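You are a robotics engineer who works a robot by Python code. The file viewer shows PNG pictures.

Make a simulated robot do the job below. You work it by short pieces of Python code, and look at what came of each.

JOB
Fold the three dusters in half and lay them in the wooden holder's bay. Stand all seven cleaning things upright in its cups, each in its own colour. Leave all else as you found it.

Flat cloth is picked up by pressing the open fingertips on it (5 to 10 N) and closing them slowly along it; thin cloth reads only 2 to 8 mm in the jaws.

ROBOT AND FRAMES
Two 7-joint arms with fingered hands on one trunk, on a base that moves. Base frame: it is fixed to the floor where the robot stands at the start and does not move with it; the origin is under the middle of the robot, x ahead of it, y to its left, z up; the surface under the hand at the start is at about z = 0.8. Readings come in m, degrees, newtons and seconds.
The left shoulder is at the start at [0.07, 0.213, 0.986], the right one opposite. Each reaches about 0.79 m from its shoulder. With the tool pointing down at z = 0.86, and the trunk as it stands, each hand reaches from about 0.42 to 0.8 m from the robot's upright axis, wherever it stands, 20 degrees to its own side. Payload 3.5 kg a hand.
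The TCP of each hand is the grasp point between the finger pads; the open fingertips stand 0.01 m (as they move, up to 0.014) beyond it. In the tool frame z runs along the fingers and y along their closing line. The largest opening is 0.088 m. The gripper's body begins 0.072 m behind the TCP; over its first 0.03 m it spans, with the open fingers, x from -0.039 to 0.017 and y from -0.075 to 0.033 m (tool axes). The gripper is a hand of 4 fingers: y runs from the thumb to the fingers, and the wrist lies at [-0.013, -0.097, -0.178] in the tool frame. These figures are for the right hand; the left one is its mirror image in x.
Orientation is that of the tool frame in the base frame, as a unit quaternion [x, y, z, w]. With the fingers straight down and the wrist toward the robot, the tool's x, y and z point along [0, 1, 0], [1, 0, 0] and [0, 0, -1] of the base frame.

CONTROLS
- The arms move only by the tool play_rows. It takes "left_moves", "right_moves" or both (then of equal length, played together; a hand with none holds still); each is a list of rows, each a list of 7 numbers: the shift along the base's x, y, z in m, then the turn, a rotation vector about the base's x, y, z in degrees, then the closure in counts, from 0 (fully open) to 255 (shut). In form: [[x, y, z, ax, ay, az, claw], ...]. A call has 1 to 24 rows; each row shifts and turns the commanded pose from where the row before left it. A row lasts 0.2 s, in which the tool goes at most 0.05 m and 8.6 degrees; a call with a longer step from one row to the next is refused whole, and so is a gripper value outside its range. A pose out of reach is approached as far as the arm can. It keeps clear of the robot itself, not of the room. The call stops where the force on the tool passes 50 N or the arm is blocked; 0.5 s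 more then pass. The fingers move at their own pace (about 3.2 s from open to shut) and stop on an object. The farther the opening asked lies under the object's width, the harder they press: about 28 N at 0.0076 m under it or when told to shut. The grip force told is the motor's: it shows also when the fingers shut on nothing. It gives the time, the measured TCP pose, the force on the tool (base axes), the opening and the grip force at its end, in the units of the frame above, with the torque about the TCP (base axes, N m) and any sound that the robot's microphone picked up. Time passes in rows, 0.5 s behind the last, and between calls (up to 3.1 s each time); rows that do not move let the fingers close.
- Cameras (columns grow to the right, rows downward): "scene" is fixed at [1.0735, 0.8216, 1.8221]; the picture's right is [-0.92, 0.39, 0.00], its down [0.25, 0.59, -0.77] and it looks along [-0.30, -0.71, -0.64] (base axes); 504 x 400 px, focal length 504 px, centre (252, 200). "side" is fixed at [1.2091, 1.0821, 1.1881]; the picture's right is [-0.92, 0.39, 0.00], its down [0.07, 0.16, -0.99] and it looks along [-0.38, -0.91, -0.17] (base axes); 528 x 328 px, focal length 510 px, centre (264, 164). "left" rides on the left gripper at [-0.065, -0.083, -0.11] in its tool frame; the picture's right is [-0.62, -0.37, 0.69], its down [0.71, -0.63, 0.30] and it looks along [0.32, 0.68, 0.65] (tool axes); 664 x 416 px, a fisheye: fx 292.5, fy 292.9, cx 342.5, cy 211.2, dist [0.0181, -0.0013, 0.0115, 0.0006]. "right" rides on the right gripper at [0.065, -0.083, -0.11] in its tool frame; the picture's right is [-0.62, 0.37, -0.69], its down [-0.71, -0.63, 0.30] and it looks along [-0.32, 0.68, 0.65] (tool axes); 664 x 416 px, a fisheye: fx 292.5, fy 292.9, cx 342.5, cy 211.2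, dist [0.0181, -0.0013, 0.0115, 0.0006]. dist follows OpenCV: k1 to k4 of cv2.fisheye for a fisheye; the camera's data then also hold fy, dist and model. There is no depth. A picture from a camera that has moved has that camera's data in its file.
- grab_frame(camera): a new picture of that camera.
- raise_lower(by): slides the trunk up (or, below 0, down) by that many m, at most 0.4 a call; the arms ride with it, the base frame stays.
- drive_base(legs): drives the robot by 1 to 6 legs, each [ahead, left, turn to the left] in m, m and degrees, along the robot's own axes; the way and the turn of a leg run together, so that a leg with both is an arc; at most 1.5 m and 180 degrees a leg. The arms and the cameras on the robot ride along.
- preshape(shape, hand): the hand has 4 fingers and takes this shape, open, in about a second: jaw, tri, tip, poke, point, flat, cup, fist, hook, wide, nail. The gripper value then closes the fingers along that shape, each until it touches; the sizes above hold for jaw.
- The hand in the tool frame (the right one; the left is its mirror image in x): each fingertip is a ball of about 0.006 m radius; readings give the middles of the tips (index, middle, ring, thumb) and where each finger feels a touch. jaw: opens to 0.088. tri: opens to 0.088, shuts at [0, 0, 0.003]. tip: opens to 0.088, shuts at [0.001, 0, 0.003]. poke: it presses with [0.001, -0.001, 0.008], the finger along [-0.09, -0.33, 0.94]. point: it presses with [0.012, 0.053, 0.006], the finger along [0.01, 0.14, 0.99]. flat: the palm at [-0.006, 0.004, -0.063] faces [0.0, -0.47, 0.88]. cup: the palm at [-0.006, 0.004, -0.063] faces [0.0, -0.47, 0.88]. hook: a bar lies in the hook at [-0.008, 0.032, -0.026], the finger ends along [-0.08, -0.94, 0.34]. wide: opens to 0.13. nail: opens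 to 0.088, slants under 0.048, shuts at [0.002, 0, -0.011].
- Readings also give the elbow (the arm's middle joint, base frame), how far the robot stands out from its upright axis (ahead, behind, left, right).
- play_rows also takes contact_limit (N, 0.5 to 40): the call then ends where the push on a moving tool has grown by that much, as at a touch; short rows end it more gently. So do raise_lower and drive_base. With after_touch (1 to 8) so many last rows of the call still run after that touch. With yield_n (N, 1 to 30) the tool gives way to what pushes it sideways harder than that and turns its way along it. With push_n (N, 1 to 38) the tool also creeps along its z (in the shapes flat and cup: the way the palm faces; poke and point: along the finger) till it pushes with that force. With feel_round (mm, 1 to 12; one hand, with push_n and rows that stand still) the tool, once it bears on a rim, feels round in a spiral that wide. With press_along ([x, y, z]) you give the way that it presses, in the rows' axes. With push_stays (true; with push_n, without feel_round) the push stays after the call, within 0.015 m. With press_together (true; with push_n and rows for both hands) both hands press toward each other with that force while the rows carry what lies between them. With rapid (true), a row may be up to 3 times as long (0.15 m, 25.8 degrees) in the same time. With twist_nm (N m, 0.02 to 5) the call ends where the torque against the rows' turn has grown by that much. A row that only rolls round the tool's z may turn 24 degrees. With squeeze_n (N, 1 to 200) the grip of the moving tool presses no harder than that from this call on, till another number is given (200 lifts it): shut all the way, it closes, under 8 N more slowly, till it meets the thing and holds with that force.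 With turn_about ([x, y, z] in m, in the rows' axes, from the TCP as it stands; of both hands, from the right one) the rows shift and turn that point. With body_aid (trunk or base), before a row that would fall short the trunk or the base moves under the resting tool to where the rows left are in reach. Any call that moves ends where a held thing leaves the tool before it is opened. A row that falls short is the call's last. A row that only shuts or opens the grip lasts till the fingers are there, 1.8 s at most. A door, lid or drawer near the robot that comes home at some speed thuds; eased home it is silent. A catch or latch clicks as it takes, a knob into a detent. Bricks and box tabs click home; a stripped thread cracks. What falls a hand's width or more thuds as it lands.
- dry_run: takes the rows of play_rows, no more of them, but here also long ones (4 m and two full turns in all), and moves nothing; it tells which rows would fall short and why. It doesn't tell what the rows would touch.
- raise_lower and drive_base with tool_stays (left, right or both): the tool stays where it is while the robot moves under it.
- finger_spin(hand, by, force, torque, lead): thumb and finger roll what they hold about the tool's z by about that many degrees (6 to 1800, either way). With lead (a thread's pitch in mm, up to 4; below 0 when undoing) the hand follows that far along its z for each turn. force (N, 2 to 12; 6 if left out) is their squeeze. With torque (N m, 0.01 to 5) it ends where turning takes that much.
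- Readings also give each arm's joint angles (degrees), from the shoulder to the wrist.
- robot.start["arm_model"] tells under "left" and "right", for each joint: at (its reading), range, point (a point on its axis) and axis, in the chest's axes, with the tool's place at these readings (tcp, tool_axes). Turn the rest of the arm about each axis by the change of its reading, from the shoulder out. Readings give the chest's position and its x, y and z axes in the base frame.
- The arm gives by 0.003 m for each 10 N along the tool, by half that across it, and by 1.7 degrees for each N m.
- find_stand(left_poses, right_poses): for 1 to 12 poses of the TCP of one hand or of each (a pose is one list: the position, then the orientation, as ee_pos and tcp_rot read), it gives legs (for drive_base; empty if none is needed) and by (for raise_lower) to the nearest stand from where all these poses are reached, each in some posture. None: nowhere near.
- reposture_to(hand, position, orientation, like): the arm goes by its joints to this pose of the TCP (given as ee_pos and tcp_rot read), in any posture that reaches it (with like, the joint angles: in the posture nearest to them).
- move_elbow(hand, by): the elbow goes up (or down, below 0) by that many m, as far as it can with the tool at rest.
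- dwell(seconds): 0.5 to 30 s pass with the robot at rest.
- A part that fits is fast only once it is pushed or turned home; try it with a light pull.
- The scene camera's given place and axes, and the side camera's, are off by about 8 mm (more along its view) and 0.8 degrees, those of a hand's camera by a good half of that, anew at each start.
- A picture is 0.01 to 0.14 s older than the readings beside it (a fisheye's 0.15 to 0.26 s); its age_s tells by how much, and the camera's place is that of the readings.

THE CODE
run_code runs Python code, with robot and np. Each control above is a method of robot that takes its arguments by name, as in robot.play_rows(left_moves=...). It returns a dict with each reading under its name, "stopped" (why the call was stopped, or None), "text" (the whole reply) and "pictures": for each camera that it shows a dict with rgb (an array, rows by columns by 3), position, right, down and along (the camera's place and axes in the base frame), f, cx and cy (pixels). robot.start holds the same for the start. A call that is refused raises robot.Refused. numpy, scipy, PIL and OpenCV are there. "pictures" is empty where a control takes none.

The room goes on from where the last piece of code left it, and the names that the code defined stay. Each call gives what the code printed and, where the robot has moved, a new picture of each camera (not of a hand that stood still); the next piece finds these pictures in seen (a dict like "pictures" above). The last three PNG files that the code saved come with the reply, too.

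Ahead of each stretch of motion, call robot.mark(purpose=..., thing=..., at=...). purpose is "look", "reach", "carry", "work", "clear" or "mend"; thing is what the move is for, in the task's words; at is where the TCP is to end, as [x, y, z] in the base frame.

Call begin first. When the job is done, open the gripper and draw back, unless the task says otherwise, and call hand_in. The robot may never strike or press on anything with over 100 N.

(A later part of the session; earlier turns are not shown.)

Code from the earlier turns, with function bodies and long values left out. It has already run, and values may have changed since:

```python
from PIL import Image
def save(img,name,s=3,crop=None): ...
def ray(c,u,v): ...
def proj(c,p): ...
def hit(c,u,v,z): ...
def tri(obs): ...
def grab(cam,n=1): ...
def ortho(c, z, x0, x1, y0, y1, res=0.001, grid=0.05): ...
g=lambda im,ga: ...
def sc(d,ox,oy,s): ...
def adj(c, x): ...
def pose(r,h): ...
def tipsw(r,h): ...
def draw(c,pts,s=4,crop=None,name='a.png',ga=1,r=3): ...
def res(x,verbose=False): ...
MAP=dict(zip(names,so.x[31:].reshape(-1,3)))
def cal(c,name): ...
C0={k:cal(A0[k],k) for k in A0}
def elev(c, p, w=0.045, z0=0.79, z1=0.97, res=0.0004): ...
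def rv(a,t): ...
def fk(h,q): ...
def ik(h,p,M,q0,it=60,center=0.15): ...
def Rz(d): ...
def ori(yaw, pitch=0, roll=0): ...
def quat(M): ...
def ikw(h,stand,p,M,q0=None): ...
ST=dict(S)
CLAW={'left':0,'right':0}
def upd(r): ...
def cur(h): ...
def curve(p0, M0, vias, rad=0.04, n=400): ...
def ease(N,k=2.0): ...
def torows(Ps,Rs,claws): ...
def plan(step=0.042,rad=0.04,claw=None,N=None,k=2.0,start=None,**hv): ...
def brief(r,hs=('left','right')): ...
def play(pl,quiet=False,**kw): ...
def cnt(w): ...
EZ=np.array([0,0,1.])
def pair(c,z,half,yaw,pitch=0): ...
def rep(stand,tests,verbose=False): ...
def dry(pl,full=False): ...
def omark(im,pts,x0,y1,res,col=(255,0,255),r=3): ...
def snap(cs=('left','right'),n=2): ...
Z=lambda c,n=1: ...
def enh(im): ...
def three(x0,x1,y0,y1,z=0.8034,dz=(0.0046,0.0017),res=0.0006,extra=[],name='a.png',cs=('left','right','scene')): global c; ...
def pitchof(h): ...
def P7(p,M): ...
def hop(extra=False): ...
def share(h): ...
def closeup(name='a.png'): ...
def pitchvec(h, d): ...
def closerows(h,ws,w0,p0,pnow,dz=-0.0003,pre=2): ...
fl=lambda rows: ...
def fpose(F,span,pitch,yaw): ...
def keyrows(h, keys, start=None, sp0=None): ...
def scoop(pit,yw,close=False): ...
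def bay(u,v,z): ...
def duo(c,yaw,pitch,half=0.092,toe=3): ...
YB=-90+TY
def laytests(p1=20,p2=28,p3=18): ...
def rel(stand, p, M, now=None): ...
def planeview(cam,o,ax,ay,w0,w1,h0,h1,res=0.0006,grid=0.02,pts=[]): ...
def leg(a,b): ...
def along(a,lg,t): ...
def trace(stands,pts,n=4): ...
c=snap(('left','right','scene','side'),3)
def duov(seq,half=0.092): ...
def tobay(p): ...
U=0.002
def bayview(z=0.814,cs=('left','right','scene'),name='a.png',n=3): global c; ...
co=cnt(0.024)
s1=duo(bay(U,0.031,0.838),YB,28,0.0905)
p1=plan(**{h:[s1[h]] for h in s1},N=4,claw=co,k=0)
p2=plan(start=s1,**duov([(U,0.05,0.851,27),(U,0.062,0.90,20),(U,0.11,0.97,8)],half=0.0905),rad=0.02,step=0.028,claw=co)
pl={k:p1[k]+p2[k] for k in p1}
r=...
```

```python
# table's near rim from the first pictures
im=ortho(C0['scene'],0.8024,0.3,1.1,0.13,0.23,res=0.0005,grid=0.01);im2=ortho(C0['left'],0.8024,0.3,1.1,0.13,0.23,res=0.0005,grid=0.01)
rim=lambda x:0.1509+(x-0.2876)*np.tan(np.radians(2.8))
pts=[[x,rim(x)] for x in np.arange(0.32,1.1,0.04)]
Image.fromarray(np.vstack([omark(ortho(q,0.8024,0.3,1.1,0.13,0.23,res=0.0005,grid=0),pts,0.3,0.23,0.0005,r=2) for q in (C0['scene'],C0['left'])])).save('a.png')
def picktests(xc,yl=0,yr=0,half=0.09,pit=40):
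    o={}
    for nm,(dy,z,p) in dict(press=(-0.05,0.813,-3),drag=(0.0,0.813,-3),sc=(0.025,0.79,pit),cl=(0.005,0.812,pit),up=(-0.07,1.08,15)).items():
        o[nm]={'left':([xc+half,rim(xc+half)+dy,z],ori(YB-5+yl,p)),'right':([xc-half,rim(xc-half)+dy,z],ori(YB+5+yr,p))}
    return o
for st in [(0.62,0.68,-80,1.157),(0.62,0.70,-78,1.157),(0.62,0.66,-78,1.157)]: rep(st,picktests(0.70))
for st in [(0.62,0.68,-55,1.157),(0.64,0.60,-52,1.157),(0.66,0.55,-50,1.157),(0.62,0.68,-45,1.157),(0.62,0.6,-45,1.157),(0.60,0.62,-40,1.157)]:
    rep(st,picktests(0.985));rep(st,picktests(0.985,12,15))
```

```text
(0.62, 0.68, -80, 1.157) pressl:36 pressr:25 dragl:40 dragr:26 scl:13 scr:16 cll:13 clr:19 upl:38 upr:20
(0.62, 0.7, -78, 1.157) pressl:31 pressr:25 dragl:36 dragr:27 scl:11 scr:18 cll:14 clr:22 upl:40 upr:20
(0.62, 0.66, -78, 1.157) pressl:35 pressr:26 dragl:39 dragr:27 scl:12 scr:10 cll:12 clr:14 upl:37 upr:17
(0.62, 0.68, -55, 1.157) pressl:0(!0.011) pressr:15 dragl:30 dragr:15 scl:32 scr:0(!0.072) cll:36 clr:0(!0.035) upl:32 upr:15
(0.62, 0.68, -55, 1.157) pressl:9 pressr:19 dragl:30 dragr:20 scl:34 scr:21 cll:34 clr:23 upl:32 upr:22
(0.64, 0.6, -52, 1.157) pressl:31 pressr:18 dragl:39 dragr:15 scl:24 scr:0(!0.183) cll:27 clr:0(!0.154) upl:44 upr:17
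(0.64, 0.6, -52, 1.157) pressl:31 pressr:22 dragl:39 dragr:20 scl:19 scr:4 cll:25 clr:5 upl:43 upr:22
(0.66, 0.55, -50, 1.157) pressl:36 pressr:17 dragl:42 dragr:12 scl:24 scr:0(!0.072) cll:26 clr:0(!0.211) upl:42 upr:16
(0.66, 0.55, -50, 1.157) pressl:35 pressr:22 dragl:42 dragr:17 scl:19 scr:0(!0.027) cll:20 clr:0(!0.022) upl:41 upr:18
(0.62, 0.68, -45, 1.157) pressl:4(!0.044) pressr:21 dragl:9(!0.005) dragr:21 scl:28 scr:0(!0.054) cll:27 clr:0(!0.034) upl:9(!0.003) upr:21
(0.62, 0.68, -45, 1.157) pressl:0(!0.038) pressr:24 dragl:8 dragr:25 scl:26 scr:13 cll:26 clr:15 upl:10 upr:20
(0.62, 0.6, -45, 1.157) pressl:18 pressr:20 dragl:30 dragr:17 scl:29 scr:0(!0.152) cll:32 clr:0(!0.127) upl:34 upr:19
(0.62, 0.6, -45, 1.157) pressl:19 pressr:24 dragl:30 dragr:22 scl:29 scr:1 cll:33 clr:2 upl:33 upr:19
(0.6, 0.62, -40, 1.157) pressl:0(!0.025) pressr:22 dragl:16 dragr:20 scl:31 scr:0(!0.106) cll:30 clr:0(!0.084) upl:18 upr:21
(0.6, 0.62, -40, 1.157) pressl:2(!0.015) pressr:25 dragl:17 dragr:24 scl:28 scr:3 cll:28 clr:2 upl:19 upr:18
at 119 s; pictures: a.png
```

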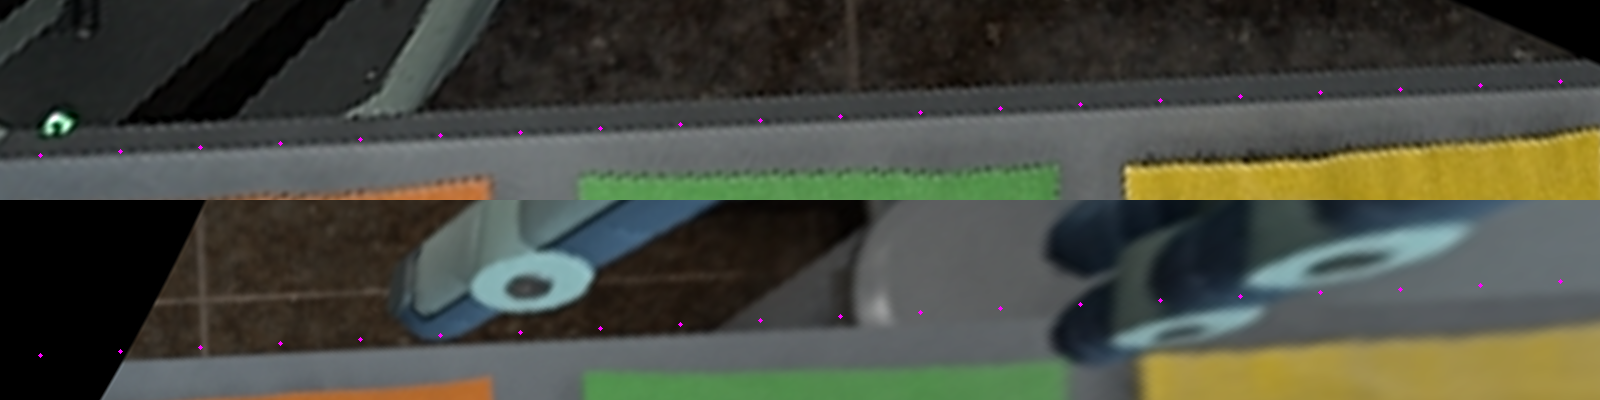

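```python
rim=lambda x:0.149+(x-0.2876)*np.tan(np.radians(2.65))
legs=trace([(0.66,0.50,-68),(0.62,0.68,-80)],[ST['left_elbow'],cur('left')[0],cur('right')[0]],3)
robot.mark(purpose='reach',thing='green duster',at=[0.71,0.12,0.97])
r=upd(robot.drive_base(legs=legs));brief(r);print(r['left_elbow'],r['right_elbow'])
```

```text
[  0.75   0.43 -63.87] cab 0.36 ped 0.36 leg 0.49 [1.22 0.31] [ 1.09 -0.06] [ 0.91 -0.07]
[  0.7    0.46 -65.93] cab 0.37 ped 0.41 leg 0.48 [1.17 0.32] [ 1.03 -0.04] [ 0.85 -0.04]
[  0.66   0.5  -68.  ] cab 0.38 ped 0.46 leg 0.48 [1.12 0.35] [ 0.97 -0.01] [ 0.79 -0.  ]
[  0.64   0.56 -72.  ] cab 0.37 ped 0.48 leg 0.52 [1.09 0.37] [0.92 0.02] [0.74 0.05]
[  0.63   0.62 -76.  ] cab 0.36 ped 0.52 leg 0.57 [1.07 0.4 ] [0.86 0.07] [0.69 0.1 ]
[  0.62   0.68 -80.  ] cab 0.36 ped 0.55 leg 0.62 [1.04 0.43] [0.82 0.11] [0.64 0.16]
t 121.9 stopped None base [0.6162, 0.6839, -79.8] chest z 1.1576
left [0.8149, 0.1127, 0.9708] F [-0.1, 0.1, -0.2] T [-0.02, 0.0, 0.01] w 0.0246 gf 0.0 q [93.5, 38.3, 91.7, 95.4, 52.8, 17.8, -67.0]
right [0.6414, 0.1612, 0.9708] F [-0.5, 0.0, 0.2] T [0.03, -0.05, 0.04] w 0.0232 gf 0.1 q [129.1, -2.4, 51.1, 107.5, 68.6, 9.5, 35.8]
  stops so far : 1
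[1.0388, 0.4329, 1.1742] [0.494, 0.3468, 1.3291]
at 122 s; pictures: scene, right, left, side
```

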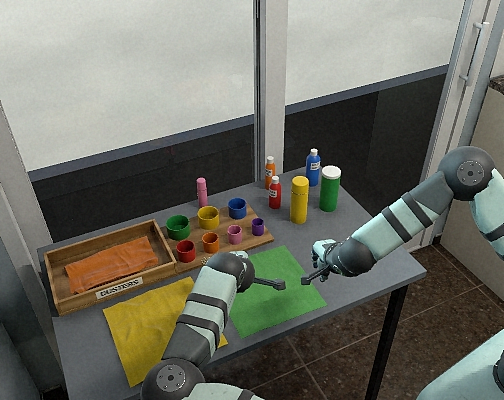

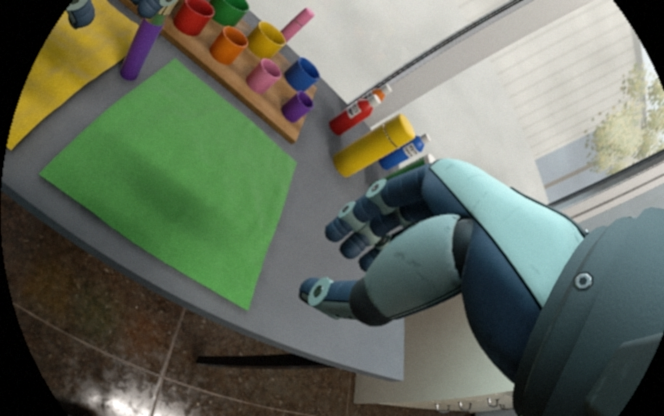

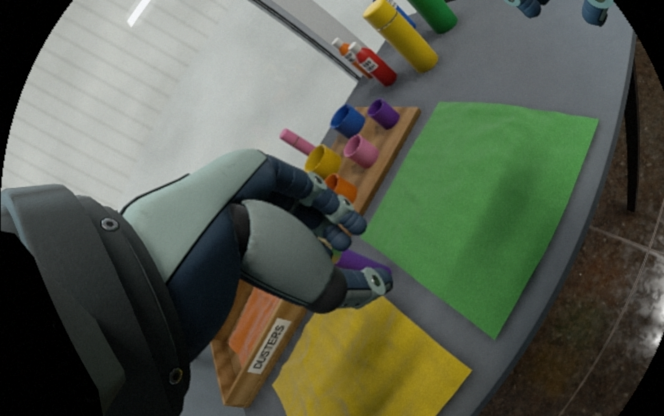

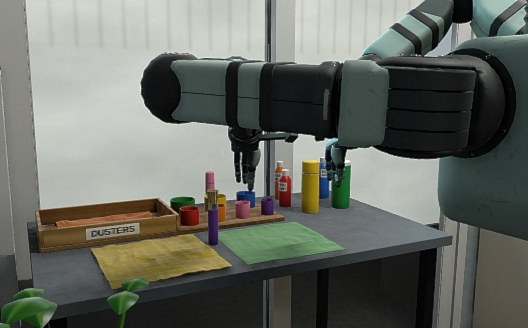

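```python
GC=[MAP[k] for k in ('gFm','gFp','gNm','gNp')]
def topv(x0,x1,y0,y1,z=0.8034,dz=(0,0),res=0.0005,extra=[],name='a.png',cs=('left','right'),grid=0.02):
    global c
    c=snap(cs)
    tp=list(tipsw(ST,'left'))+list(tipsw(ST,'right'));d=dict(left=dz[0],right=dz[1],scene=0,side=0)
    Image.fromarray(np.hstack([omark(omark(ortho(c[h],z+d[h],x0,x1,y0,y1,res=res,grid=grid),tp,x0,y1,res),list(extra),x0,y1,res,col=(255,0,0),r=2) for h in cs])).save(name)
RIMP=[[x,rim(x)] for x in np.arange(0.5,1.25,0.03)]
topv(0.52,0.94,-0.15,0.24,extra=GC+RIMP)
```

```text
at 122 s; pictures: a.png
```

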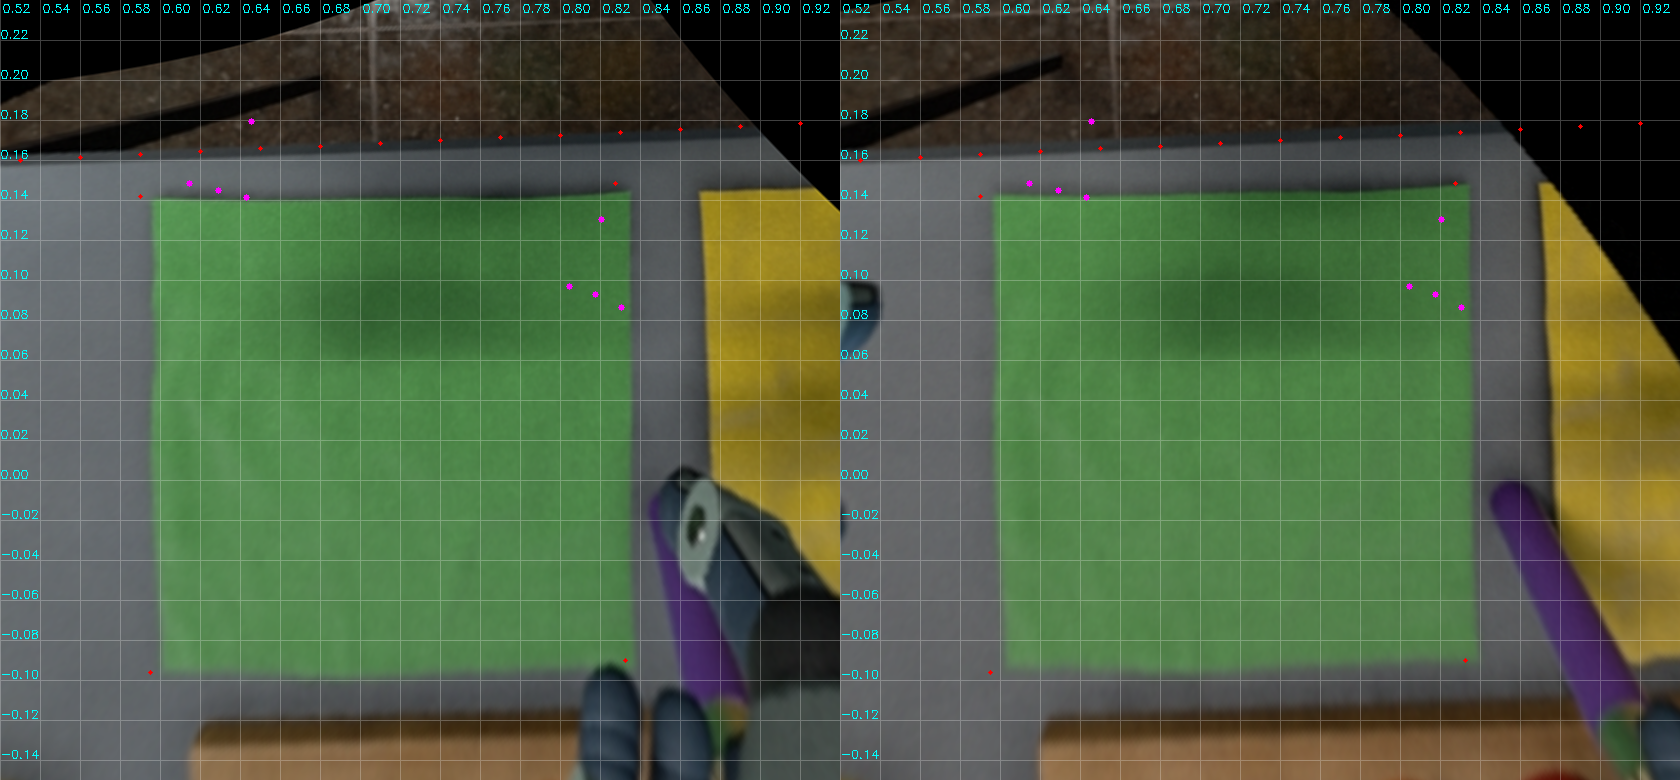

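```python
YW={'left':YB-6,'right':YB+6};SP=0.062
F_={'left':np.array([0.808,0.103,0.8115]),'right':np.array([0.624,0.104,0.8095])}
RIM={'left':0.1682,'right':0.162}
def fp(h,F,sp,pit): return fpose(F,sp,pit,YW[h])
def scoopkeys(h,x,z0):
    return [([x,RIM[h]-0.013,z0+0.004],SP+0.002,12),([x,RIM[h]-0.016,z0+0.005],SP,38),([x,RIM[h]-0.028,z0+0.004],0.050,40),([x,RIM[h]+0.000,z0+0.0045],0.012,40)]
vv={h:[fp(h,F_[h]+[0,0,0.05],SP,-3),fp(h,F_[h],SP,-3),fp(h,[F_[h][0]-0.012,RIM[h]-0.012,F_[h][2]],SP,-3)]+[fp(h,*k) for k in scoopkeys(h,F_[h][0]-0.012,F_[h][2])] for h in F_}
r=dry(plan(**vv,rad=0.005,N=24))
if 'every row' in r['text']:
    robot.mark(purpose='reach',thing='green duster, near edge',at=[0.716,0.134,0.813])
    r=play(plan(**{h:[fp(h,F_[h]+[0,0,0.05],SP,-3),fp(h,F_[h]+[0,0,0.009],SP,-3)] for h in F_},claw=cnt(SP-0.012),step=0.035,rad=0.025))
```

```text
every row is in reach
t 124.5 stopped None base [0.6162, 0.6839, -79.8] chest z 1.1584
left [0.81, 0.134, 0.8255] F [-0.3, 0.2, 0.1] T [-0.01, -0.03, 0.03] w 0.0492 gf 0.1 q [82.2, 28.9, 83.5, 86.8, 52.3, 28.8, -54.0]
right [0.6194, 0.134, 0.8233] F [-0.4, -0.2, 0.3] T [0.06, -0.04, 0.02] w 0.0498 gf 0.0 q [110.3, 8.1, 37.2, 98.2, 37.4, 20.6, -2.1]
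  left joints allow a turn about the tool's z of : [100.0, -80.0]
  right joints allow a turn about the tool's z of : [70.0, -140.0]
  stops so far : 1
at 125 s; pictures: scene, right, left, side
```

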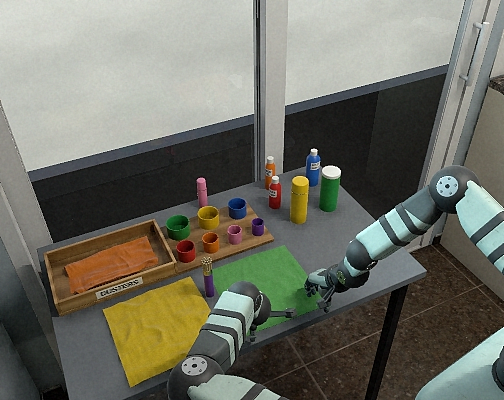

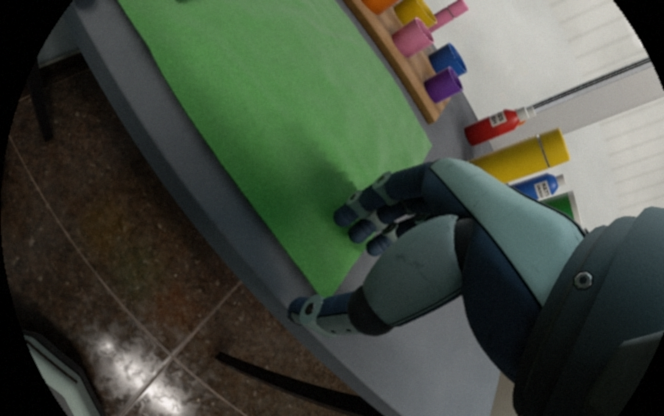

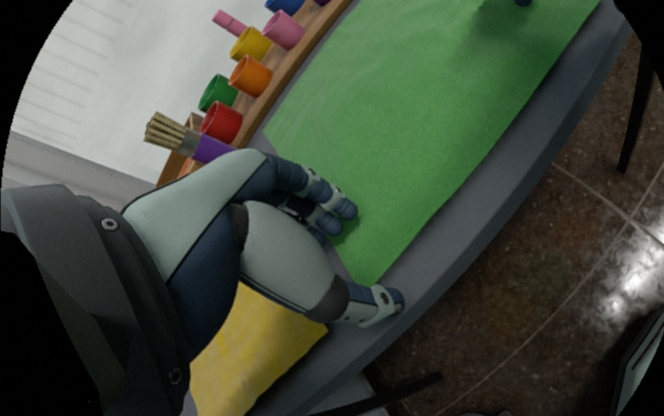

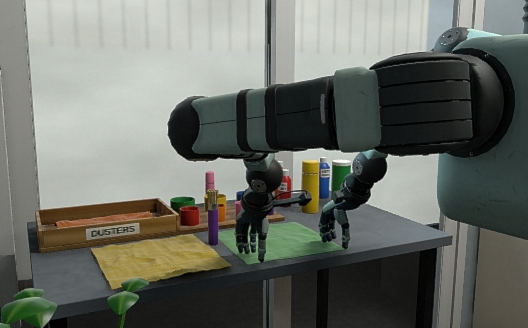

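```python
robot.mark(purpose='work',thing='draw the green duster edge over the table rim',at=[0.704,0.185,0.814])
cd=CLAW['left']
def dragrows(dx,dy,n=8,pre=5):
    d=np.diff(ease(n));return fl([[0,0,-0.003,0,0,0,cd]]+Z(cd,pre)+[[dx*x,dy*x,0,0,0,0,cd] for x in d])
r=play({'left_moves':dragrows(-0.012,0.053),'right_moves':dragrows(-0.012,0.046)},push_n=6)
print(tipsw(r,'left'),tipsw(r,'right'))
```

```text
t 127.8 stopped None base [0.6162, 0.6839, -79.9] chest z 1.1584
left [0.7977, 0.1856, 0.8144] F [0.5, -2.6, 3.9] T [-0.11, -0.01, -0.01] w 0.0488 gf 0.1 q [81.1, 32.8, 81.1, 100.6, 53.4, 36.6, -45.9]
right [0.6081, 0.1797, 0.8128] F [0.1, -1.1, 4.4] T [-0.1, -0.07, 0.01] w 0.0492 gf 0.0 q [110.6, 8.5, 36.6, 108.7, 39.6, 29.1, 4.7]
  left joints allow a turn about the tool's z of : [150.0, -80.0]
  right joints allow a turn about the tool's z of : [90.0, -240.0]
  stops so far : 1
[[0.791  0.1553 0.8101]
 [0.8055 0.1572 0.8102]
 [0.8183 0.1524 0.8125]
 [0.7995 0.2174 0.8127]] [[0.6179 0.1484 0.808 ]
 [0.6031 0.1538 0.8083]
 [0.5908 0.1457 0.8113]
 [0.6023 0.2112 0.8109]]
at 128 s; pictures: scene, right, left, side
```

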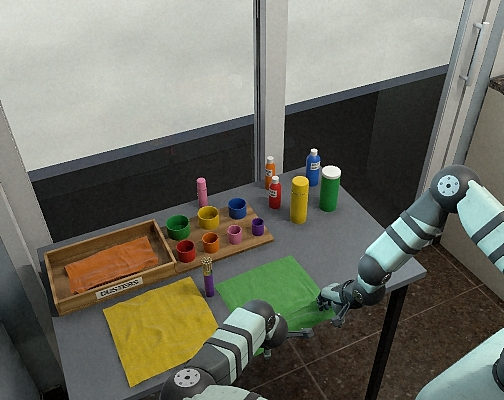

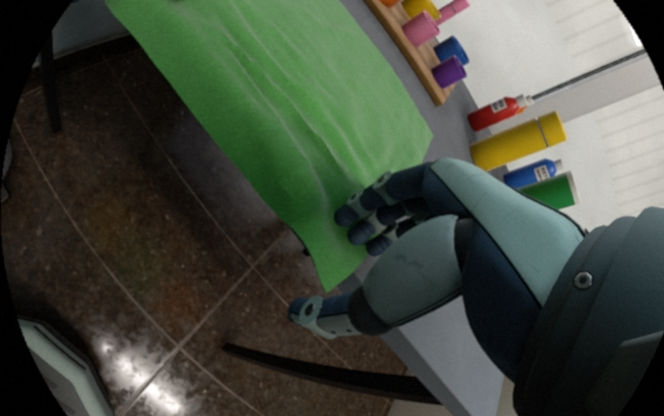

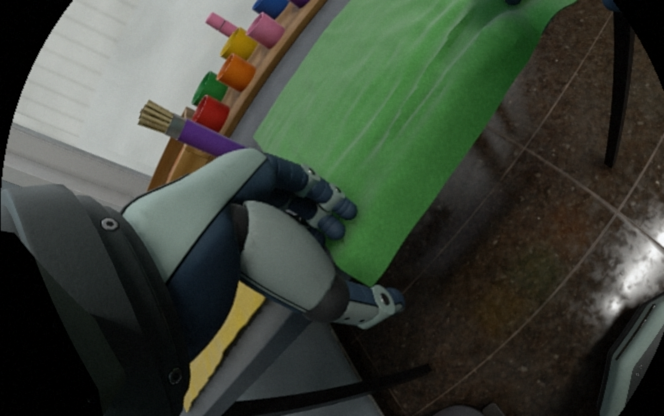

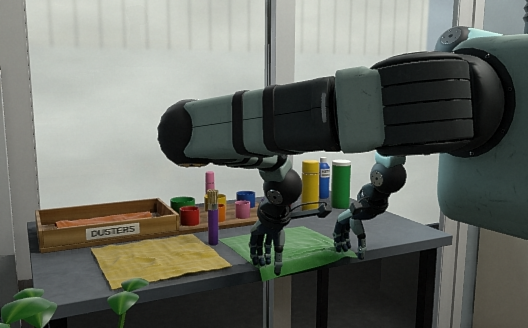

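```python
topv(0.52,0.94,-0.10,0.24,extra=GC+RIMP,dz=(0.002,0))
```

```text
at 128 s; pictures: a.png
```

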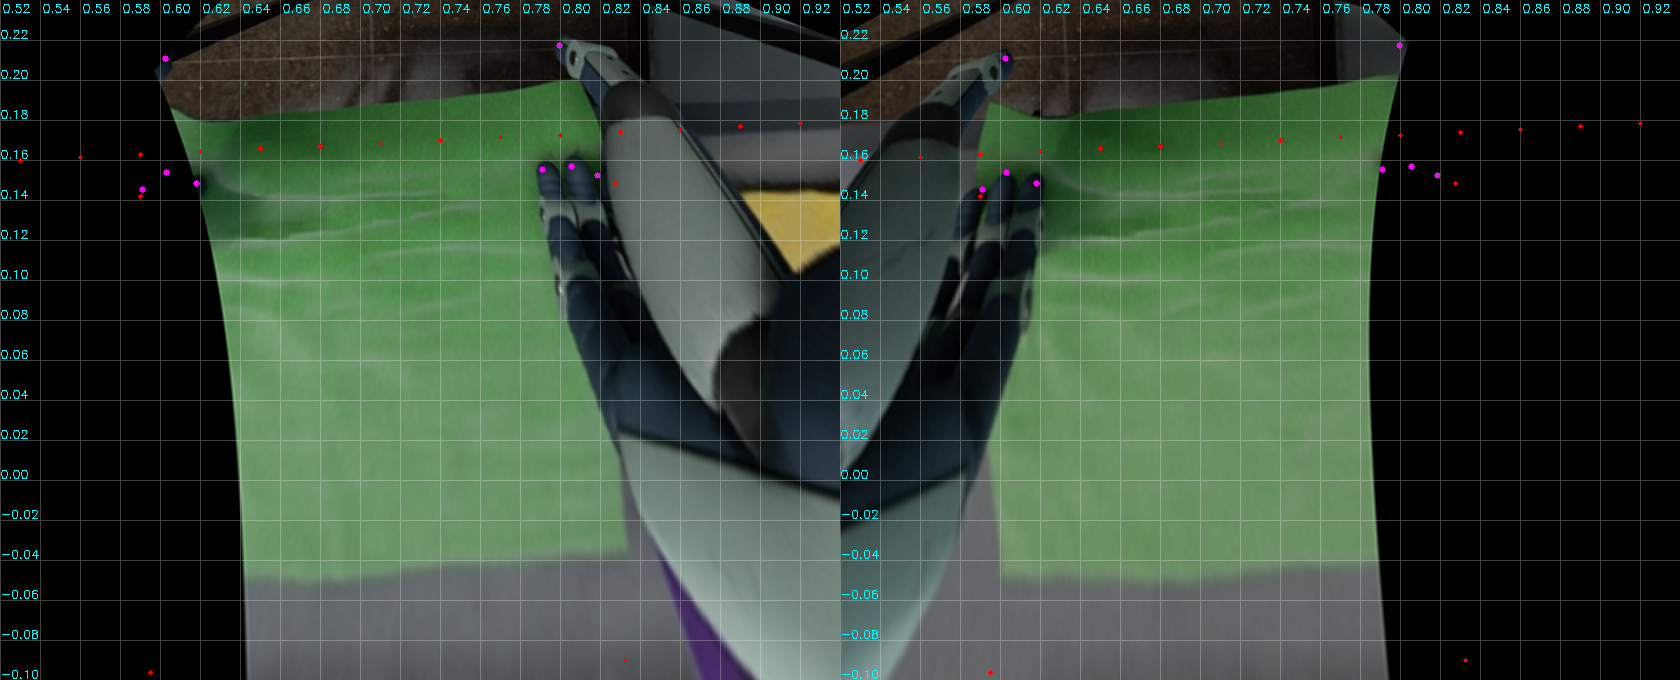

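```python
RIM={'left':0.171,'right':0.1628};XF={'left':0.797,'right':0.615};Z0={'left':0.8102,'right':0.8082}
def scooprows(h):
    k=scoopkeys(h,XF[h],Z0[h])
    return keyrows(h,[(2,*k[0],YW[h]),(4,*k[1],YW[h]),(3,*k[2],YW[h])],sp0=SP)
pl={h+'_moves':scooprows(h) for h in XF}
r=dry(pl)
if 'every row' in r['text']:
    robot.mark(purpose='reach',thing='overhanging edge of the green duster',at=[0.706,0.16,0.80])
    r=play(pl);print(tipsw(r,'left'),tipsw(r,'right'))
```

```text
every row is in reach
t 130.7 stopped None base [0.6162, 0.6839, -79.8] chest z 1.1581
left [0.799, 0.1661, 0.7974] F [-0.4, 0.6, -0.6] T [-0.1, 0.04, 0.02] w 0.0386 gf 0.1 q [70.6, 28.5, 40.6, 98.0, -65.8, 52.3, -111.4]
right [0.6114, 0.157, 0.7955] F [-0.3, -0.2, 0.8] T [-0.01, 0.0, 0.0] w 0.0374 gf 0.1 q [79.6, 10.4, 48.2, 100.4, 70.3, 94.3, 21.6]
  left joints allow a turn about the tool's z of : [170.0, -30.0]
  right joints allow a turn about the tool's z of : [120.0, -30.0]
  stops so far : 1
[[0.7924 0.1445 0.811 ]
 [0.8072 0.1445 0.8106]
 [0.8202 0.1445 0.8134]
 [0.8006 0.1841 0.7801]] [[0.6194 0.1367 0.8087]
 [0.606  0.1343 0.8087]
 [0.5913 0.1336 0.8105]
 [0.6081 0.1741 0.7778]]
at 131 s; pictures: scene, right, left, side
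```

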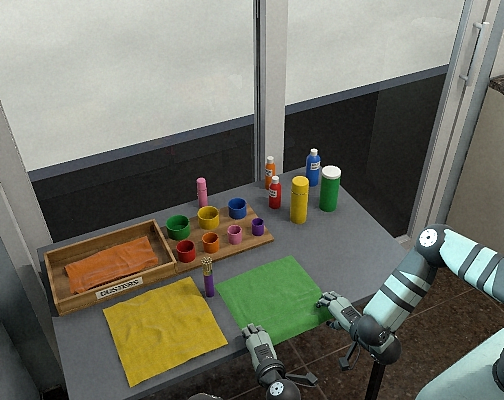

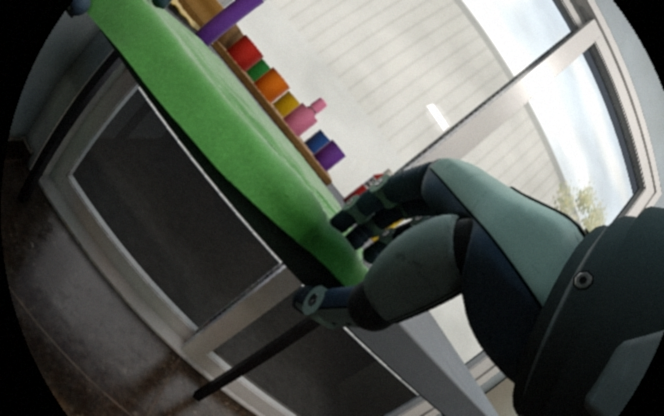

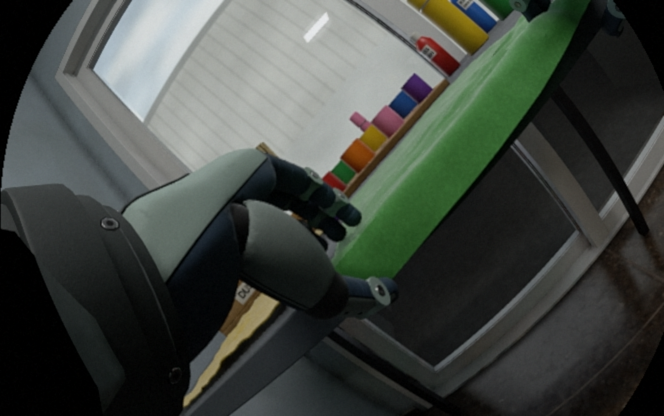

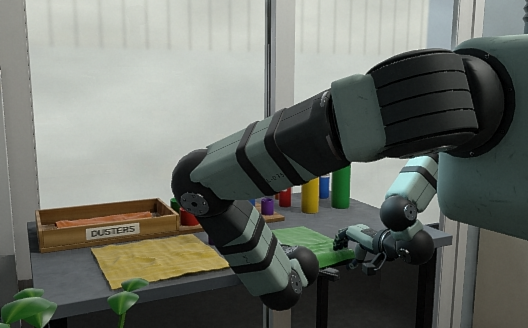

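```python
c=snap();closeup()
save(grab('side',3)['rgb'],'c.png',8,(230,200,400,300))
```

```text
at 131 s; pictures: a.png, c.png
```

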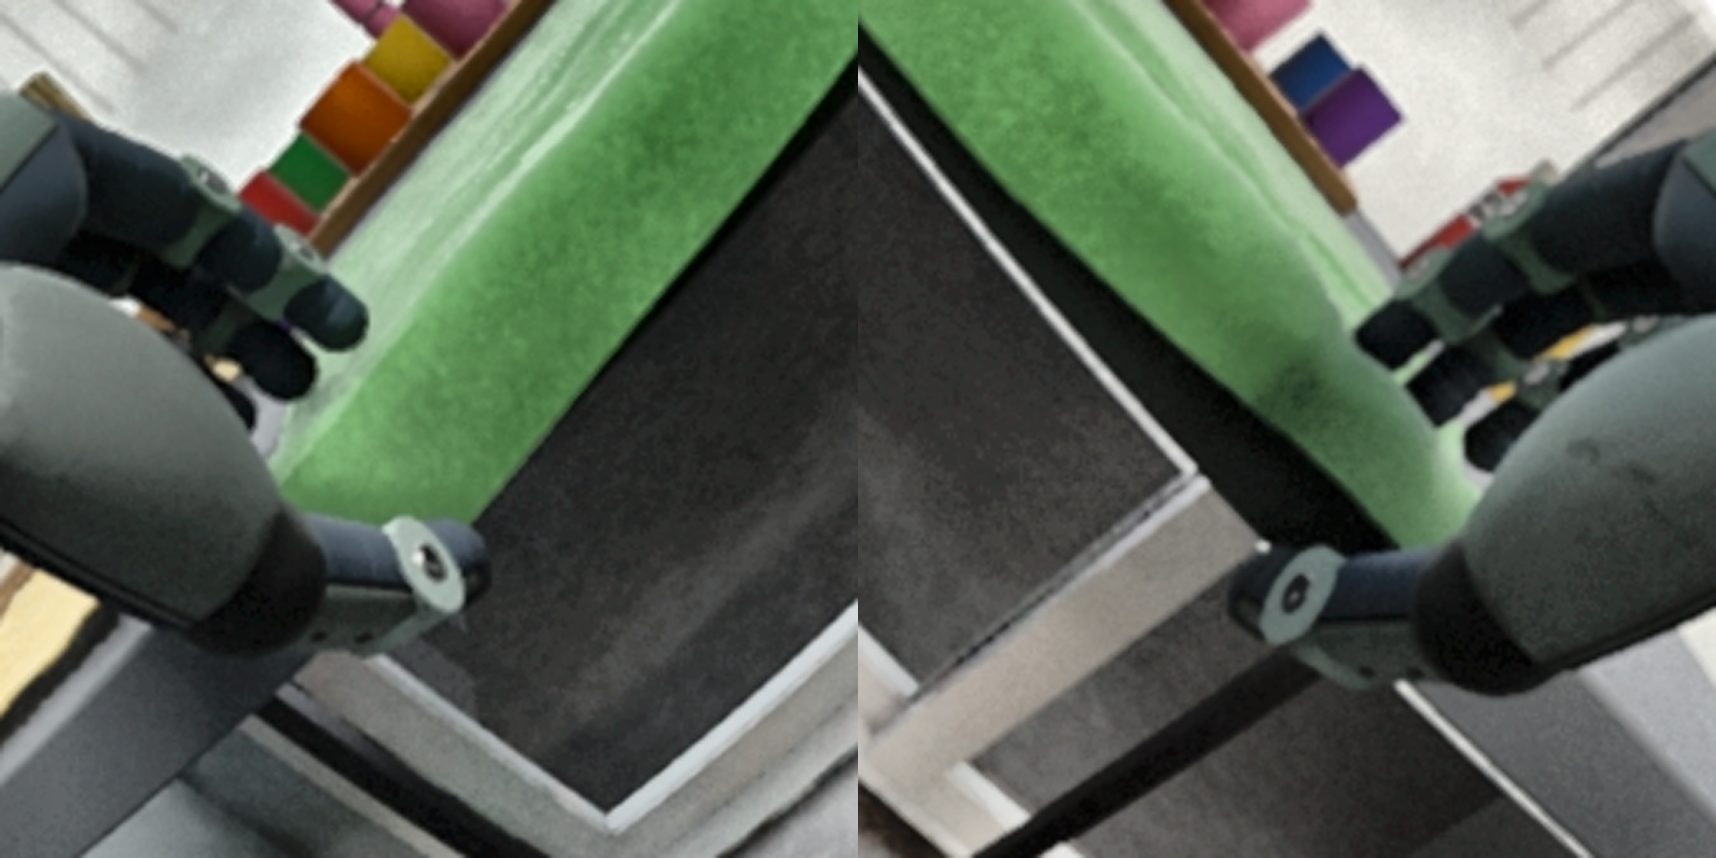

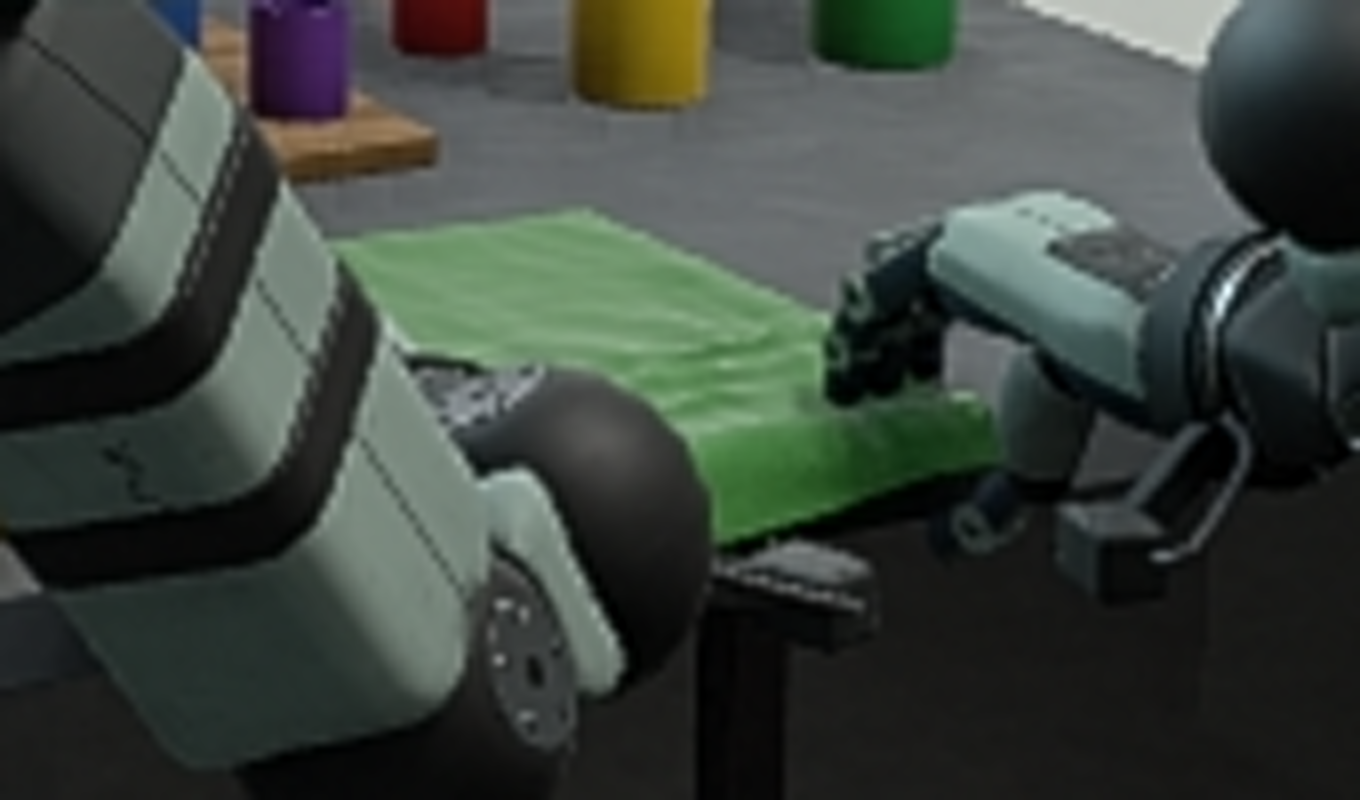

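```python
c=snap(n=4)
tp=list(tipsw(ST,'left'))+list(tipsw(ST,'right'))
draw(c['right'],tp,8,(50,0,200,110),'a.png',0.6)
draw(c['left'],tp,8,(500,0,650,110),'b.png',0.6)
draw(c['left'],tp,8,(320,220,450,330),'c.png',0.6)
```

```text
at 131 s; pictures: a.png, b.png, c.png
```

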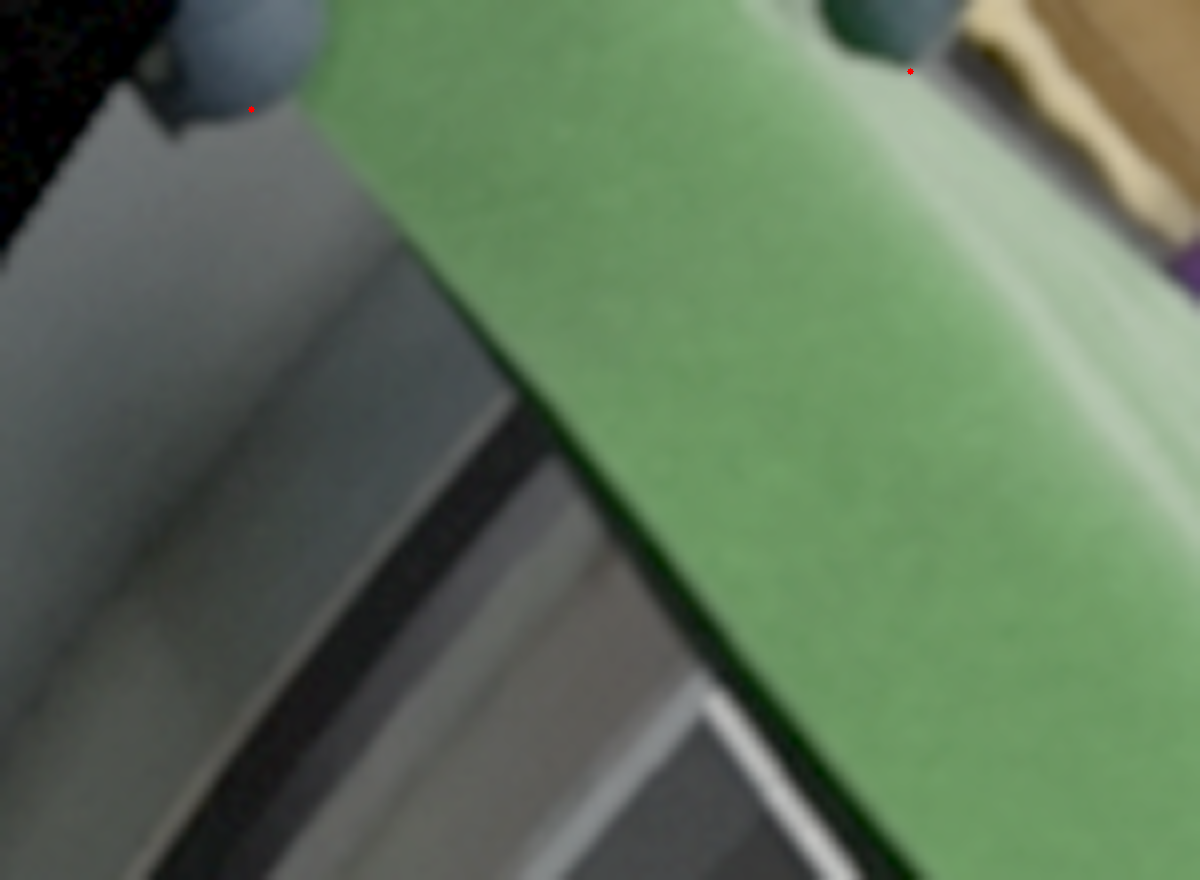

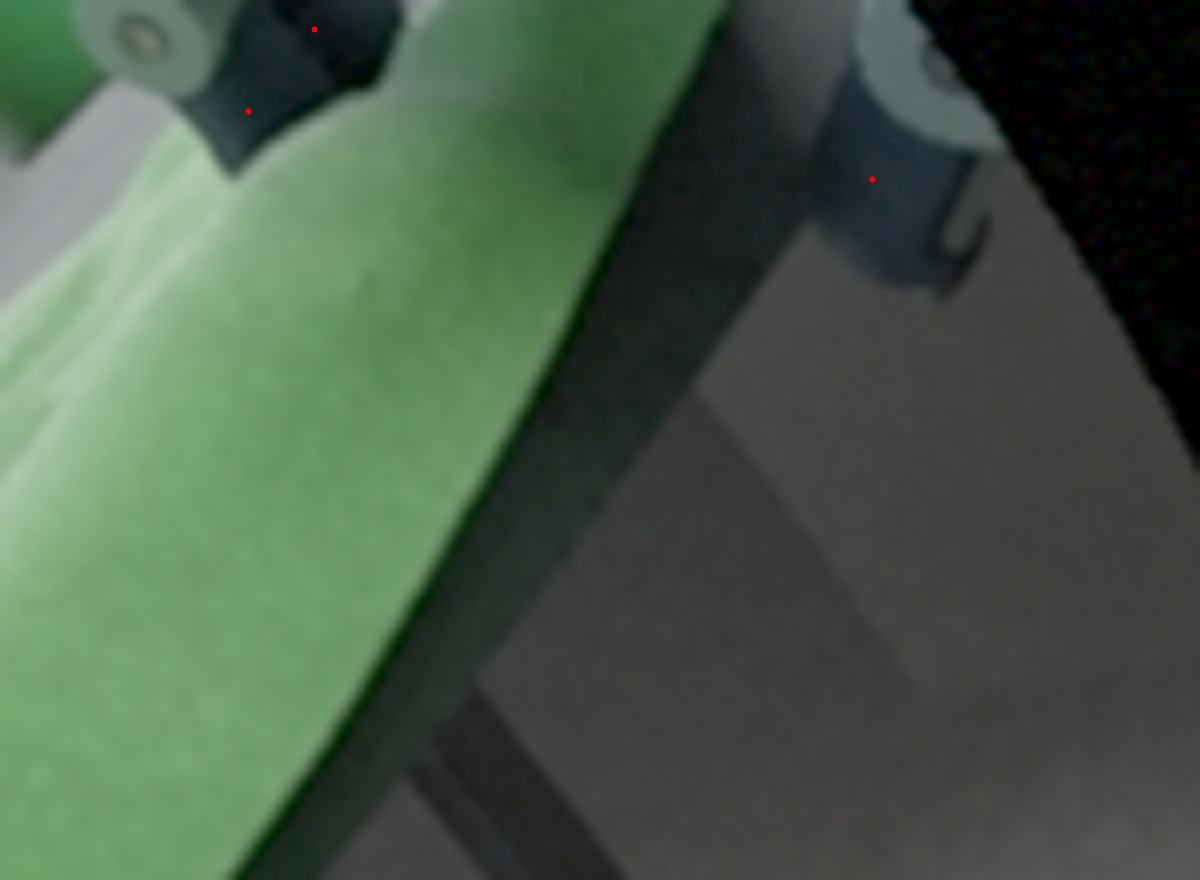

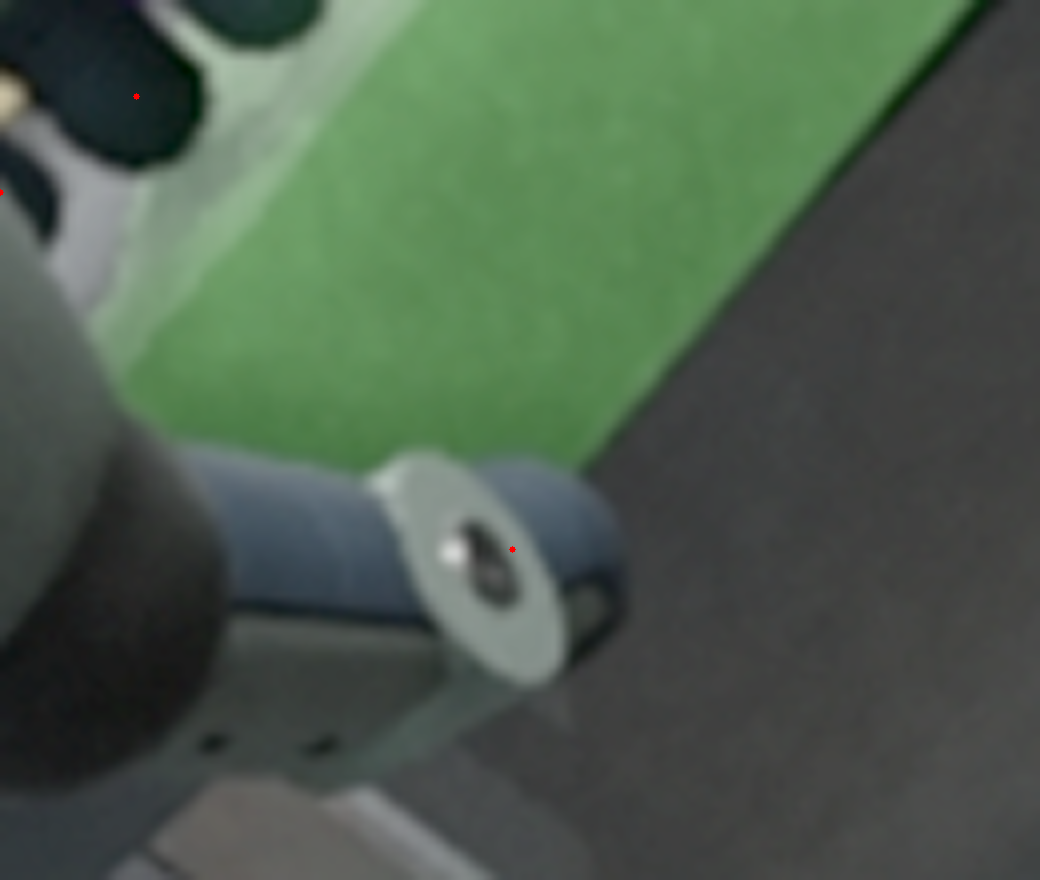

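```python
c=snap(('left','right','scene','side'),4)
Image.fromarray(np.vstack([planeview(c[k],np.array([0.71,0.18,0.79]),np.array([-1.,0,0]),EZ,-0.14,0.14,-0.035,0.035,res=0.00025,grid=0.01,pts=[tipsw(ST,'left')[3],tipsw(ST,'right')[3]]) for k in ('left','right','scene','side')])).save('a.png')
print([(k,c[k]['position']) for k in c])
```

```text
[('left', array([0.7506, 0.3085, 0.8311])), ('right', array([0.6529, 0.2999, 0.8265])), ('scene', array([1.078 , 0.8195, 1.8283])), ('side', array([1.1976, 1.0724, 1.1863]))]
at 131 s; pictures: a.png
```

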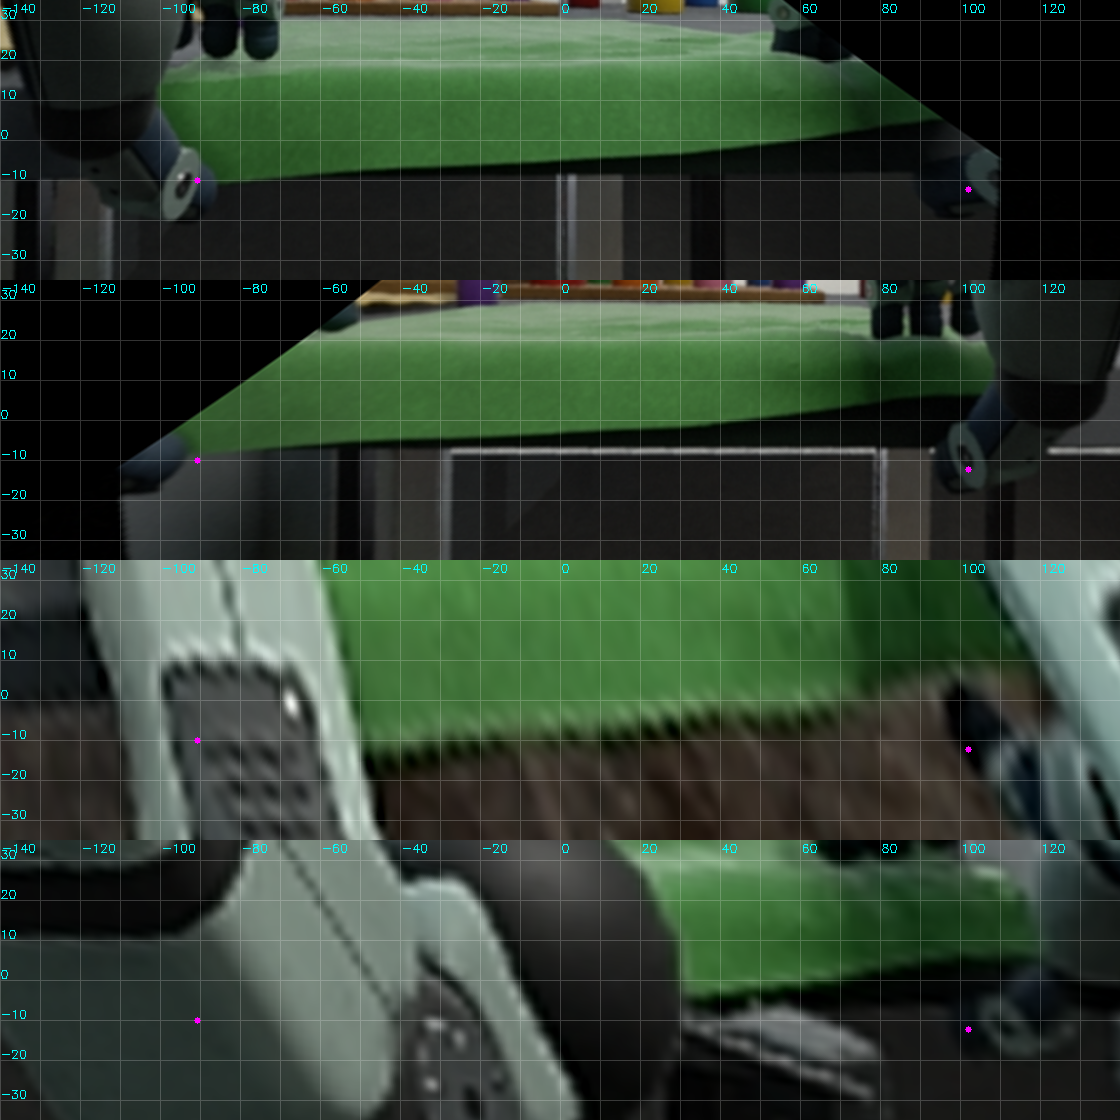

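```python
rows=keyrows('left',[(4,[XF['left'],0.1445,0.8138],0.070,40,YW['left']),(3,[XF['left'],0.124,0.8138],0.070,40,YW['left'])],sp0=0.050)
r=dry({'left_moves':rows})
if 'every row' in r['text']:
    robot.mark(purpose='reach',thing='overhanging edge of the green duster',at=[0.80,0.153,0.794])
    r=play({'left_moves':rows});print(tipsw(r,'left'))
```

```text
every row is in reach
t 132.5 stopped None base [0.6163, 0.6839, -79.8] chest z 1.1581
left [0.7984, 0.1529, 0.7935] F [-0.2, 0.6, -0.8] T [-0.13, 0.05, 0.0] w 0.056 gf 0.1 q [70.2, 27.2, 41.2, 94.1, -63.4, 51.5, -108.1]
  left joints allow a turn about the tool's z of : [170.0, -190.0]
  stops so far : 1
[[0.7921 0.1247 0.8141]
 [0.8055 0.1239 0.8132]
 [0.82   0.1255 0.8163]
 [0.8013 0.1783 0.7695]]
at 132 s; pictures: scene, left, side
```

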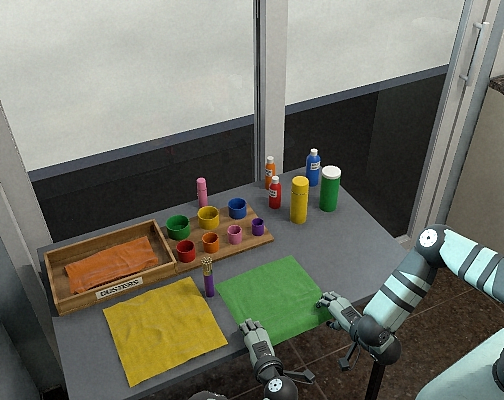

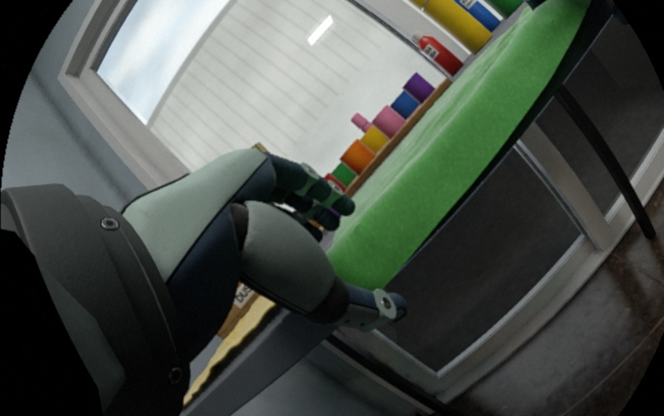

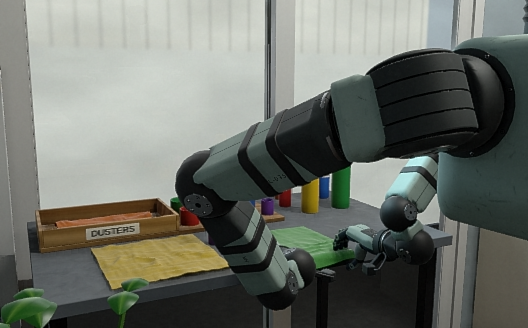

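```python
c=snap(n=3);tp=list(tipsw(ST,'left'))
draw(c['right'],tp,8,(40,0,190,110),'a.png',0.6)
draw(c['left'],tp,7,(300,190,470,350),'c.png',0.6)
```

```text
at 132 s; pictures: a.png, c.png
```

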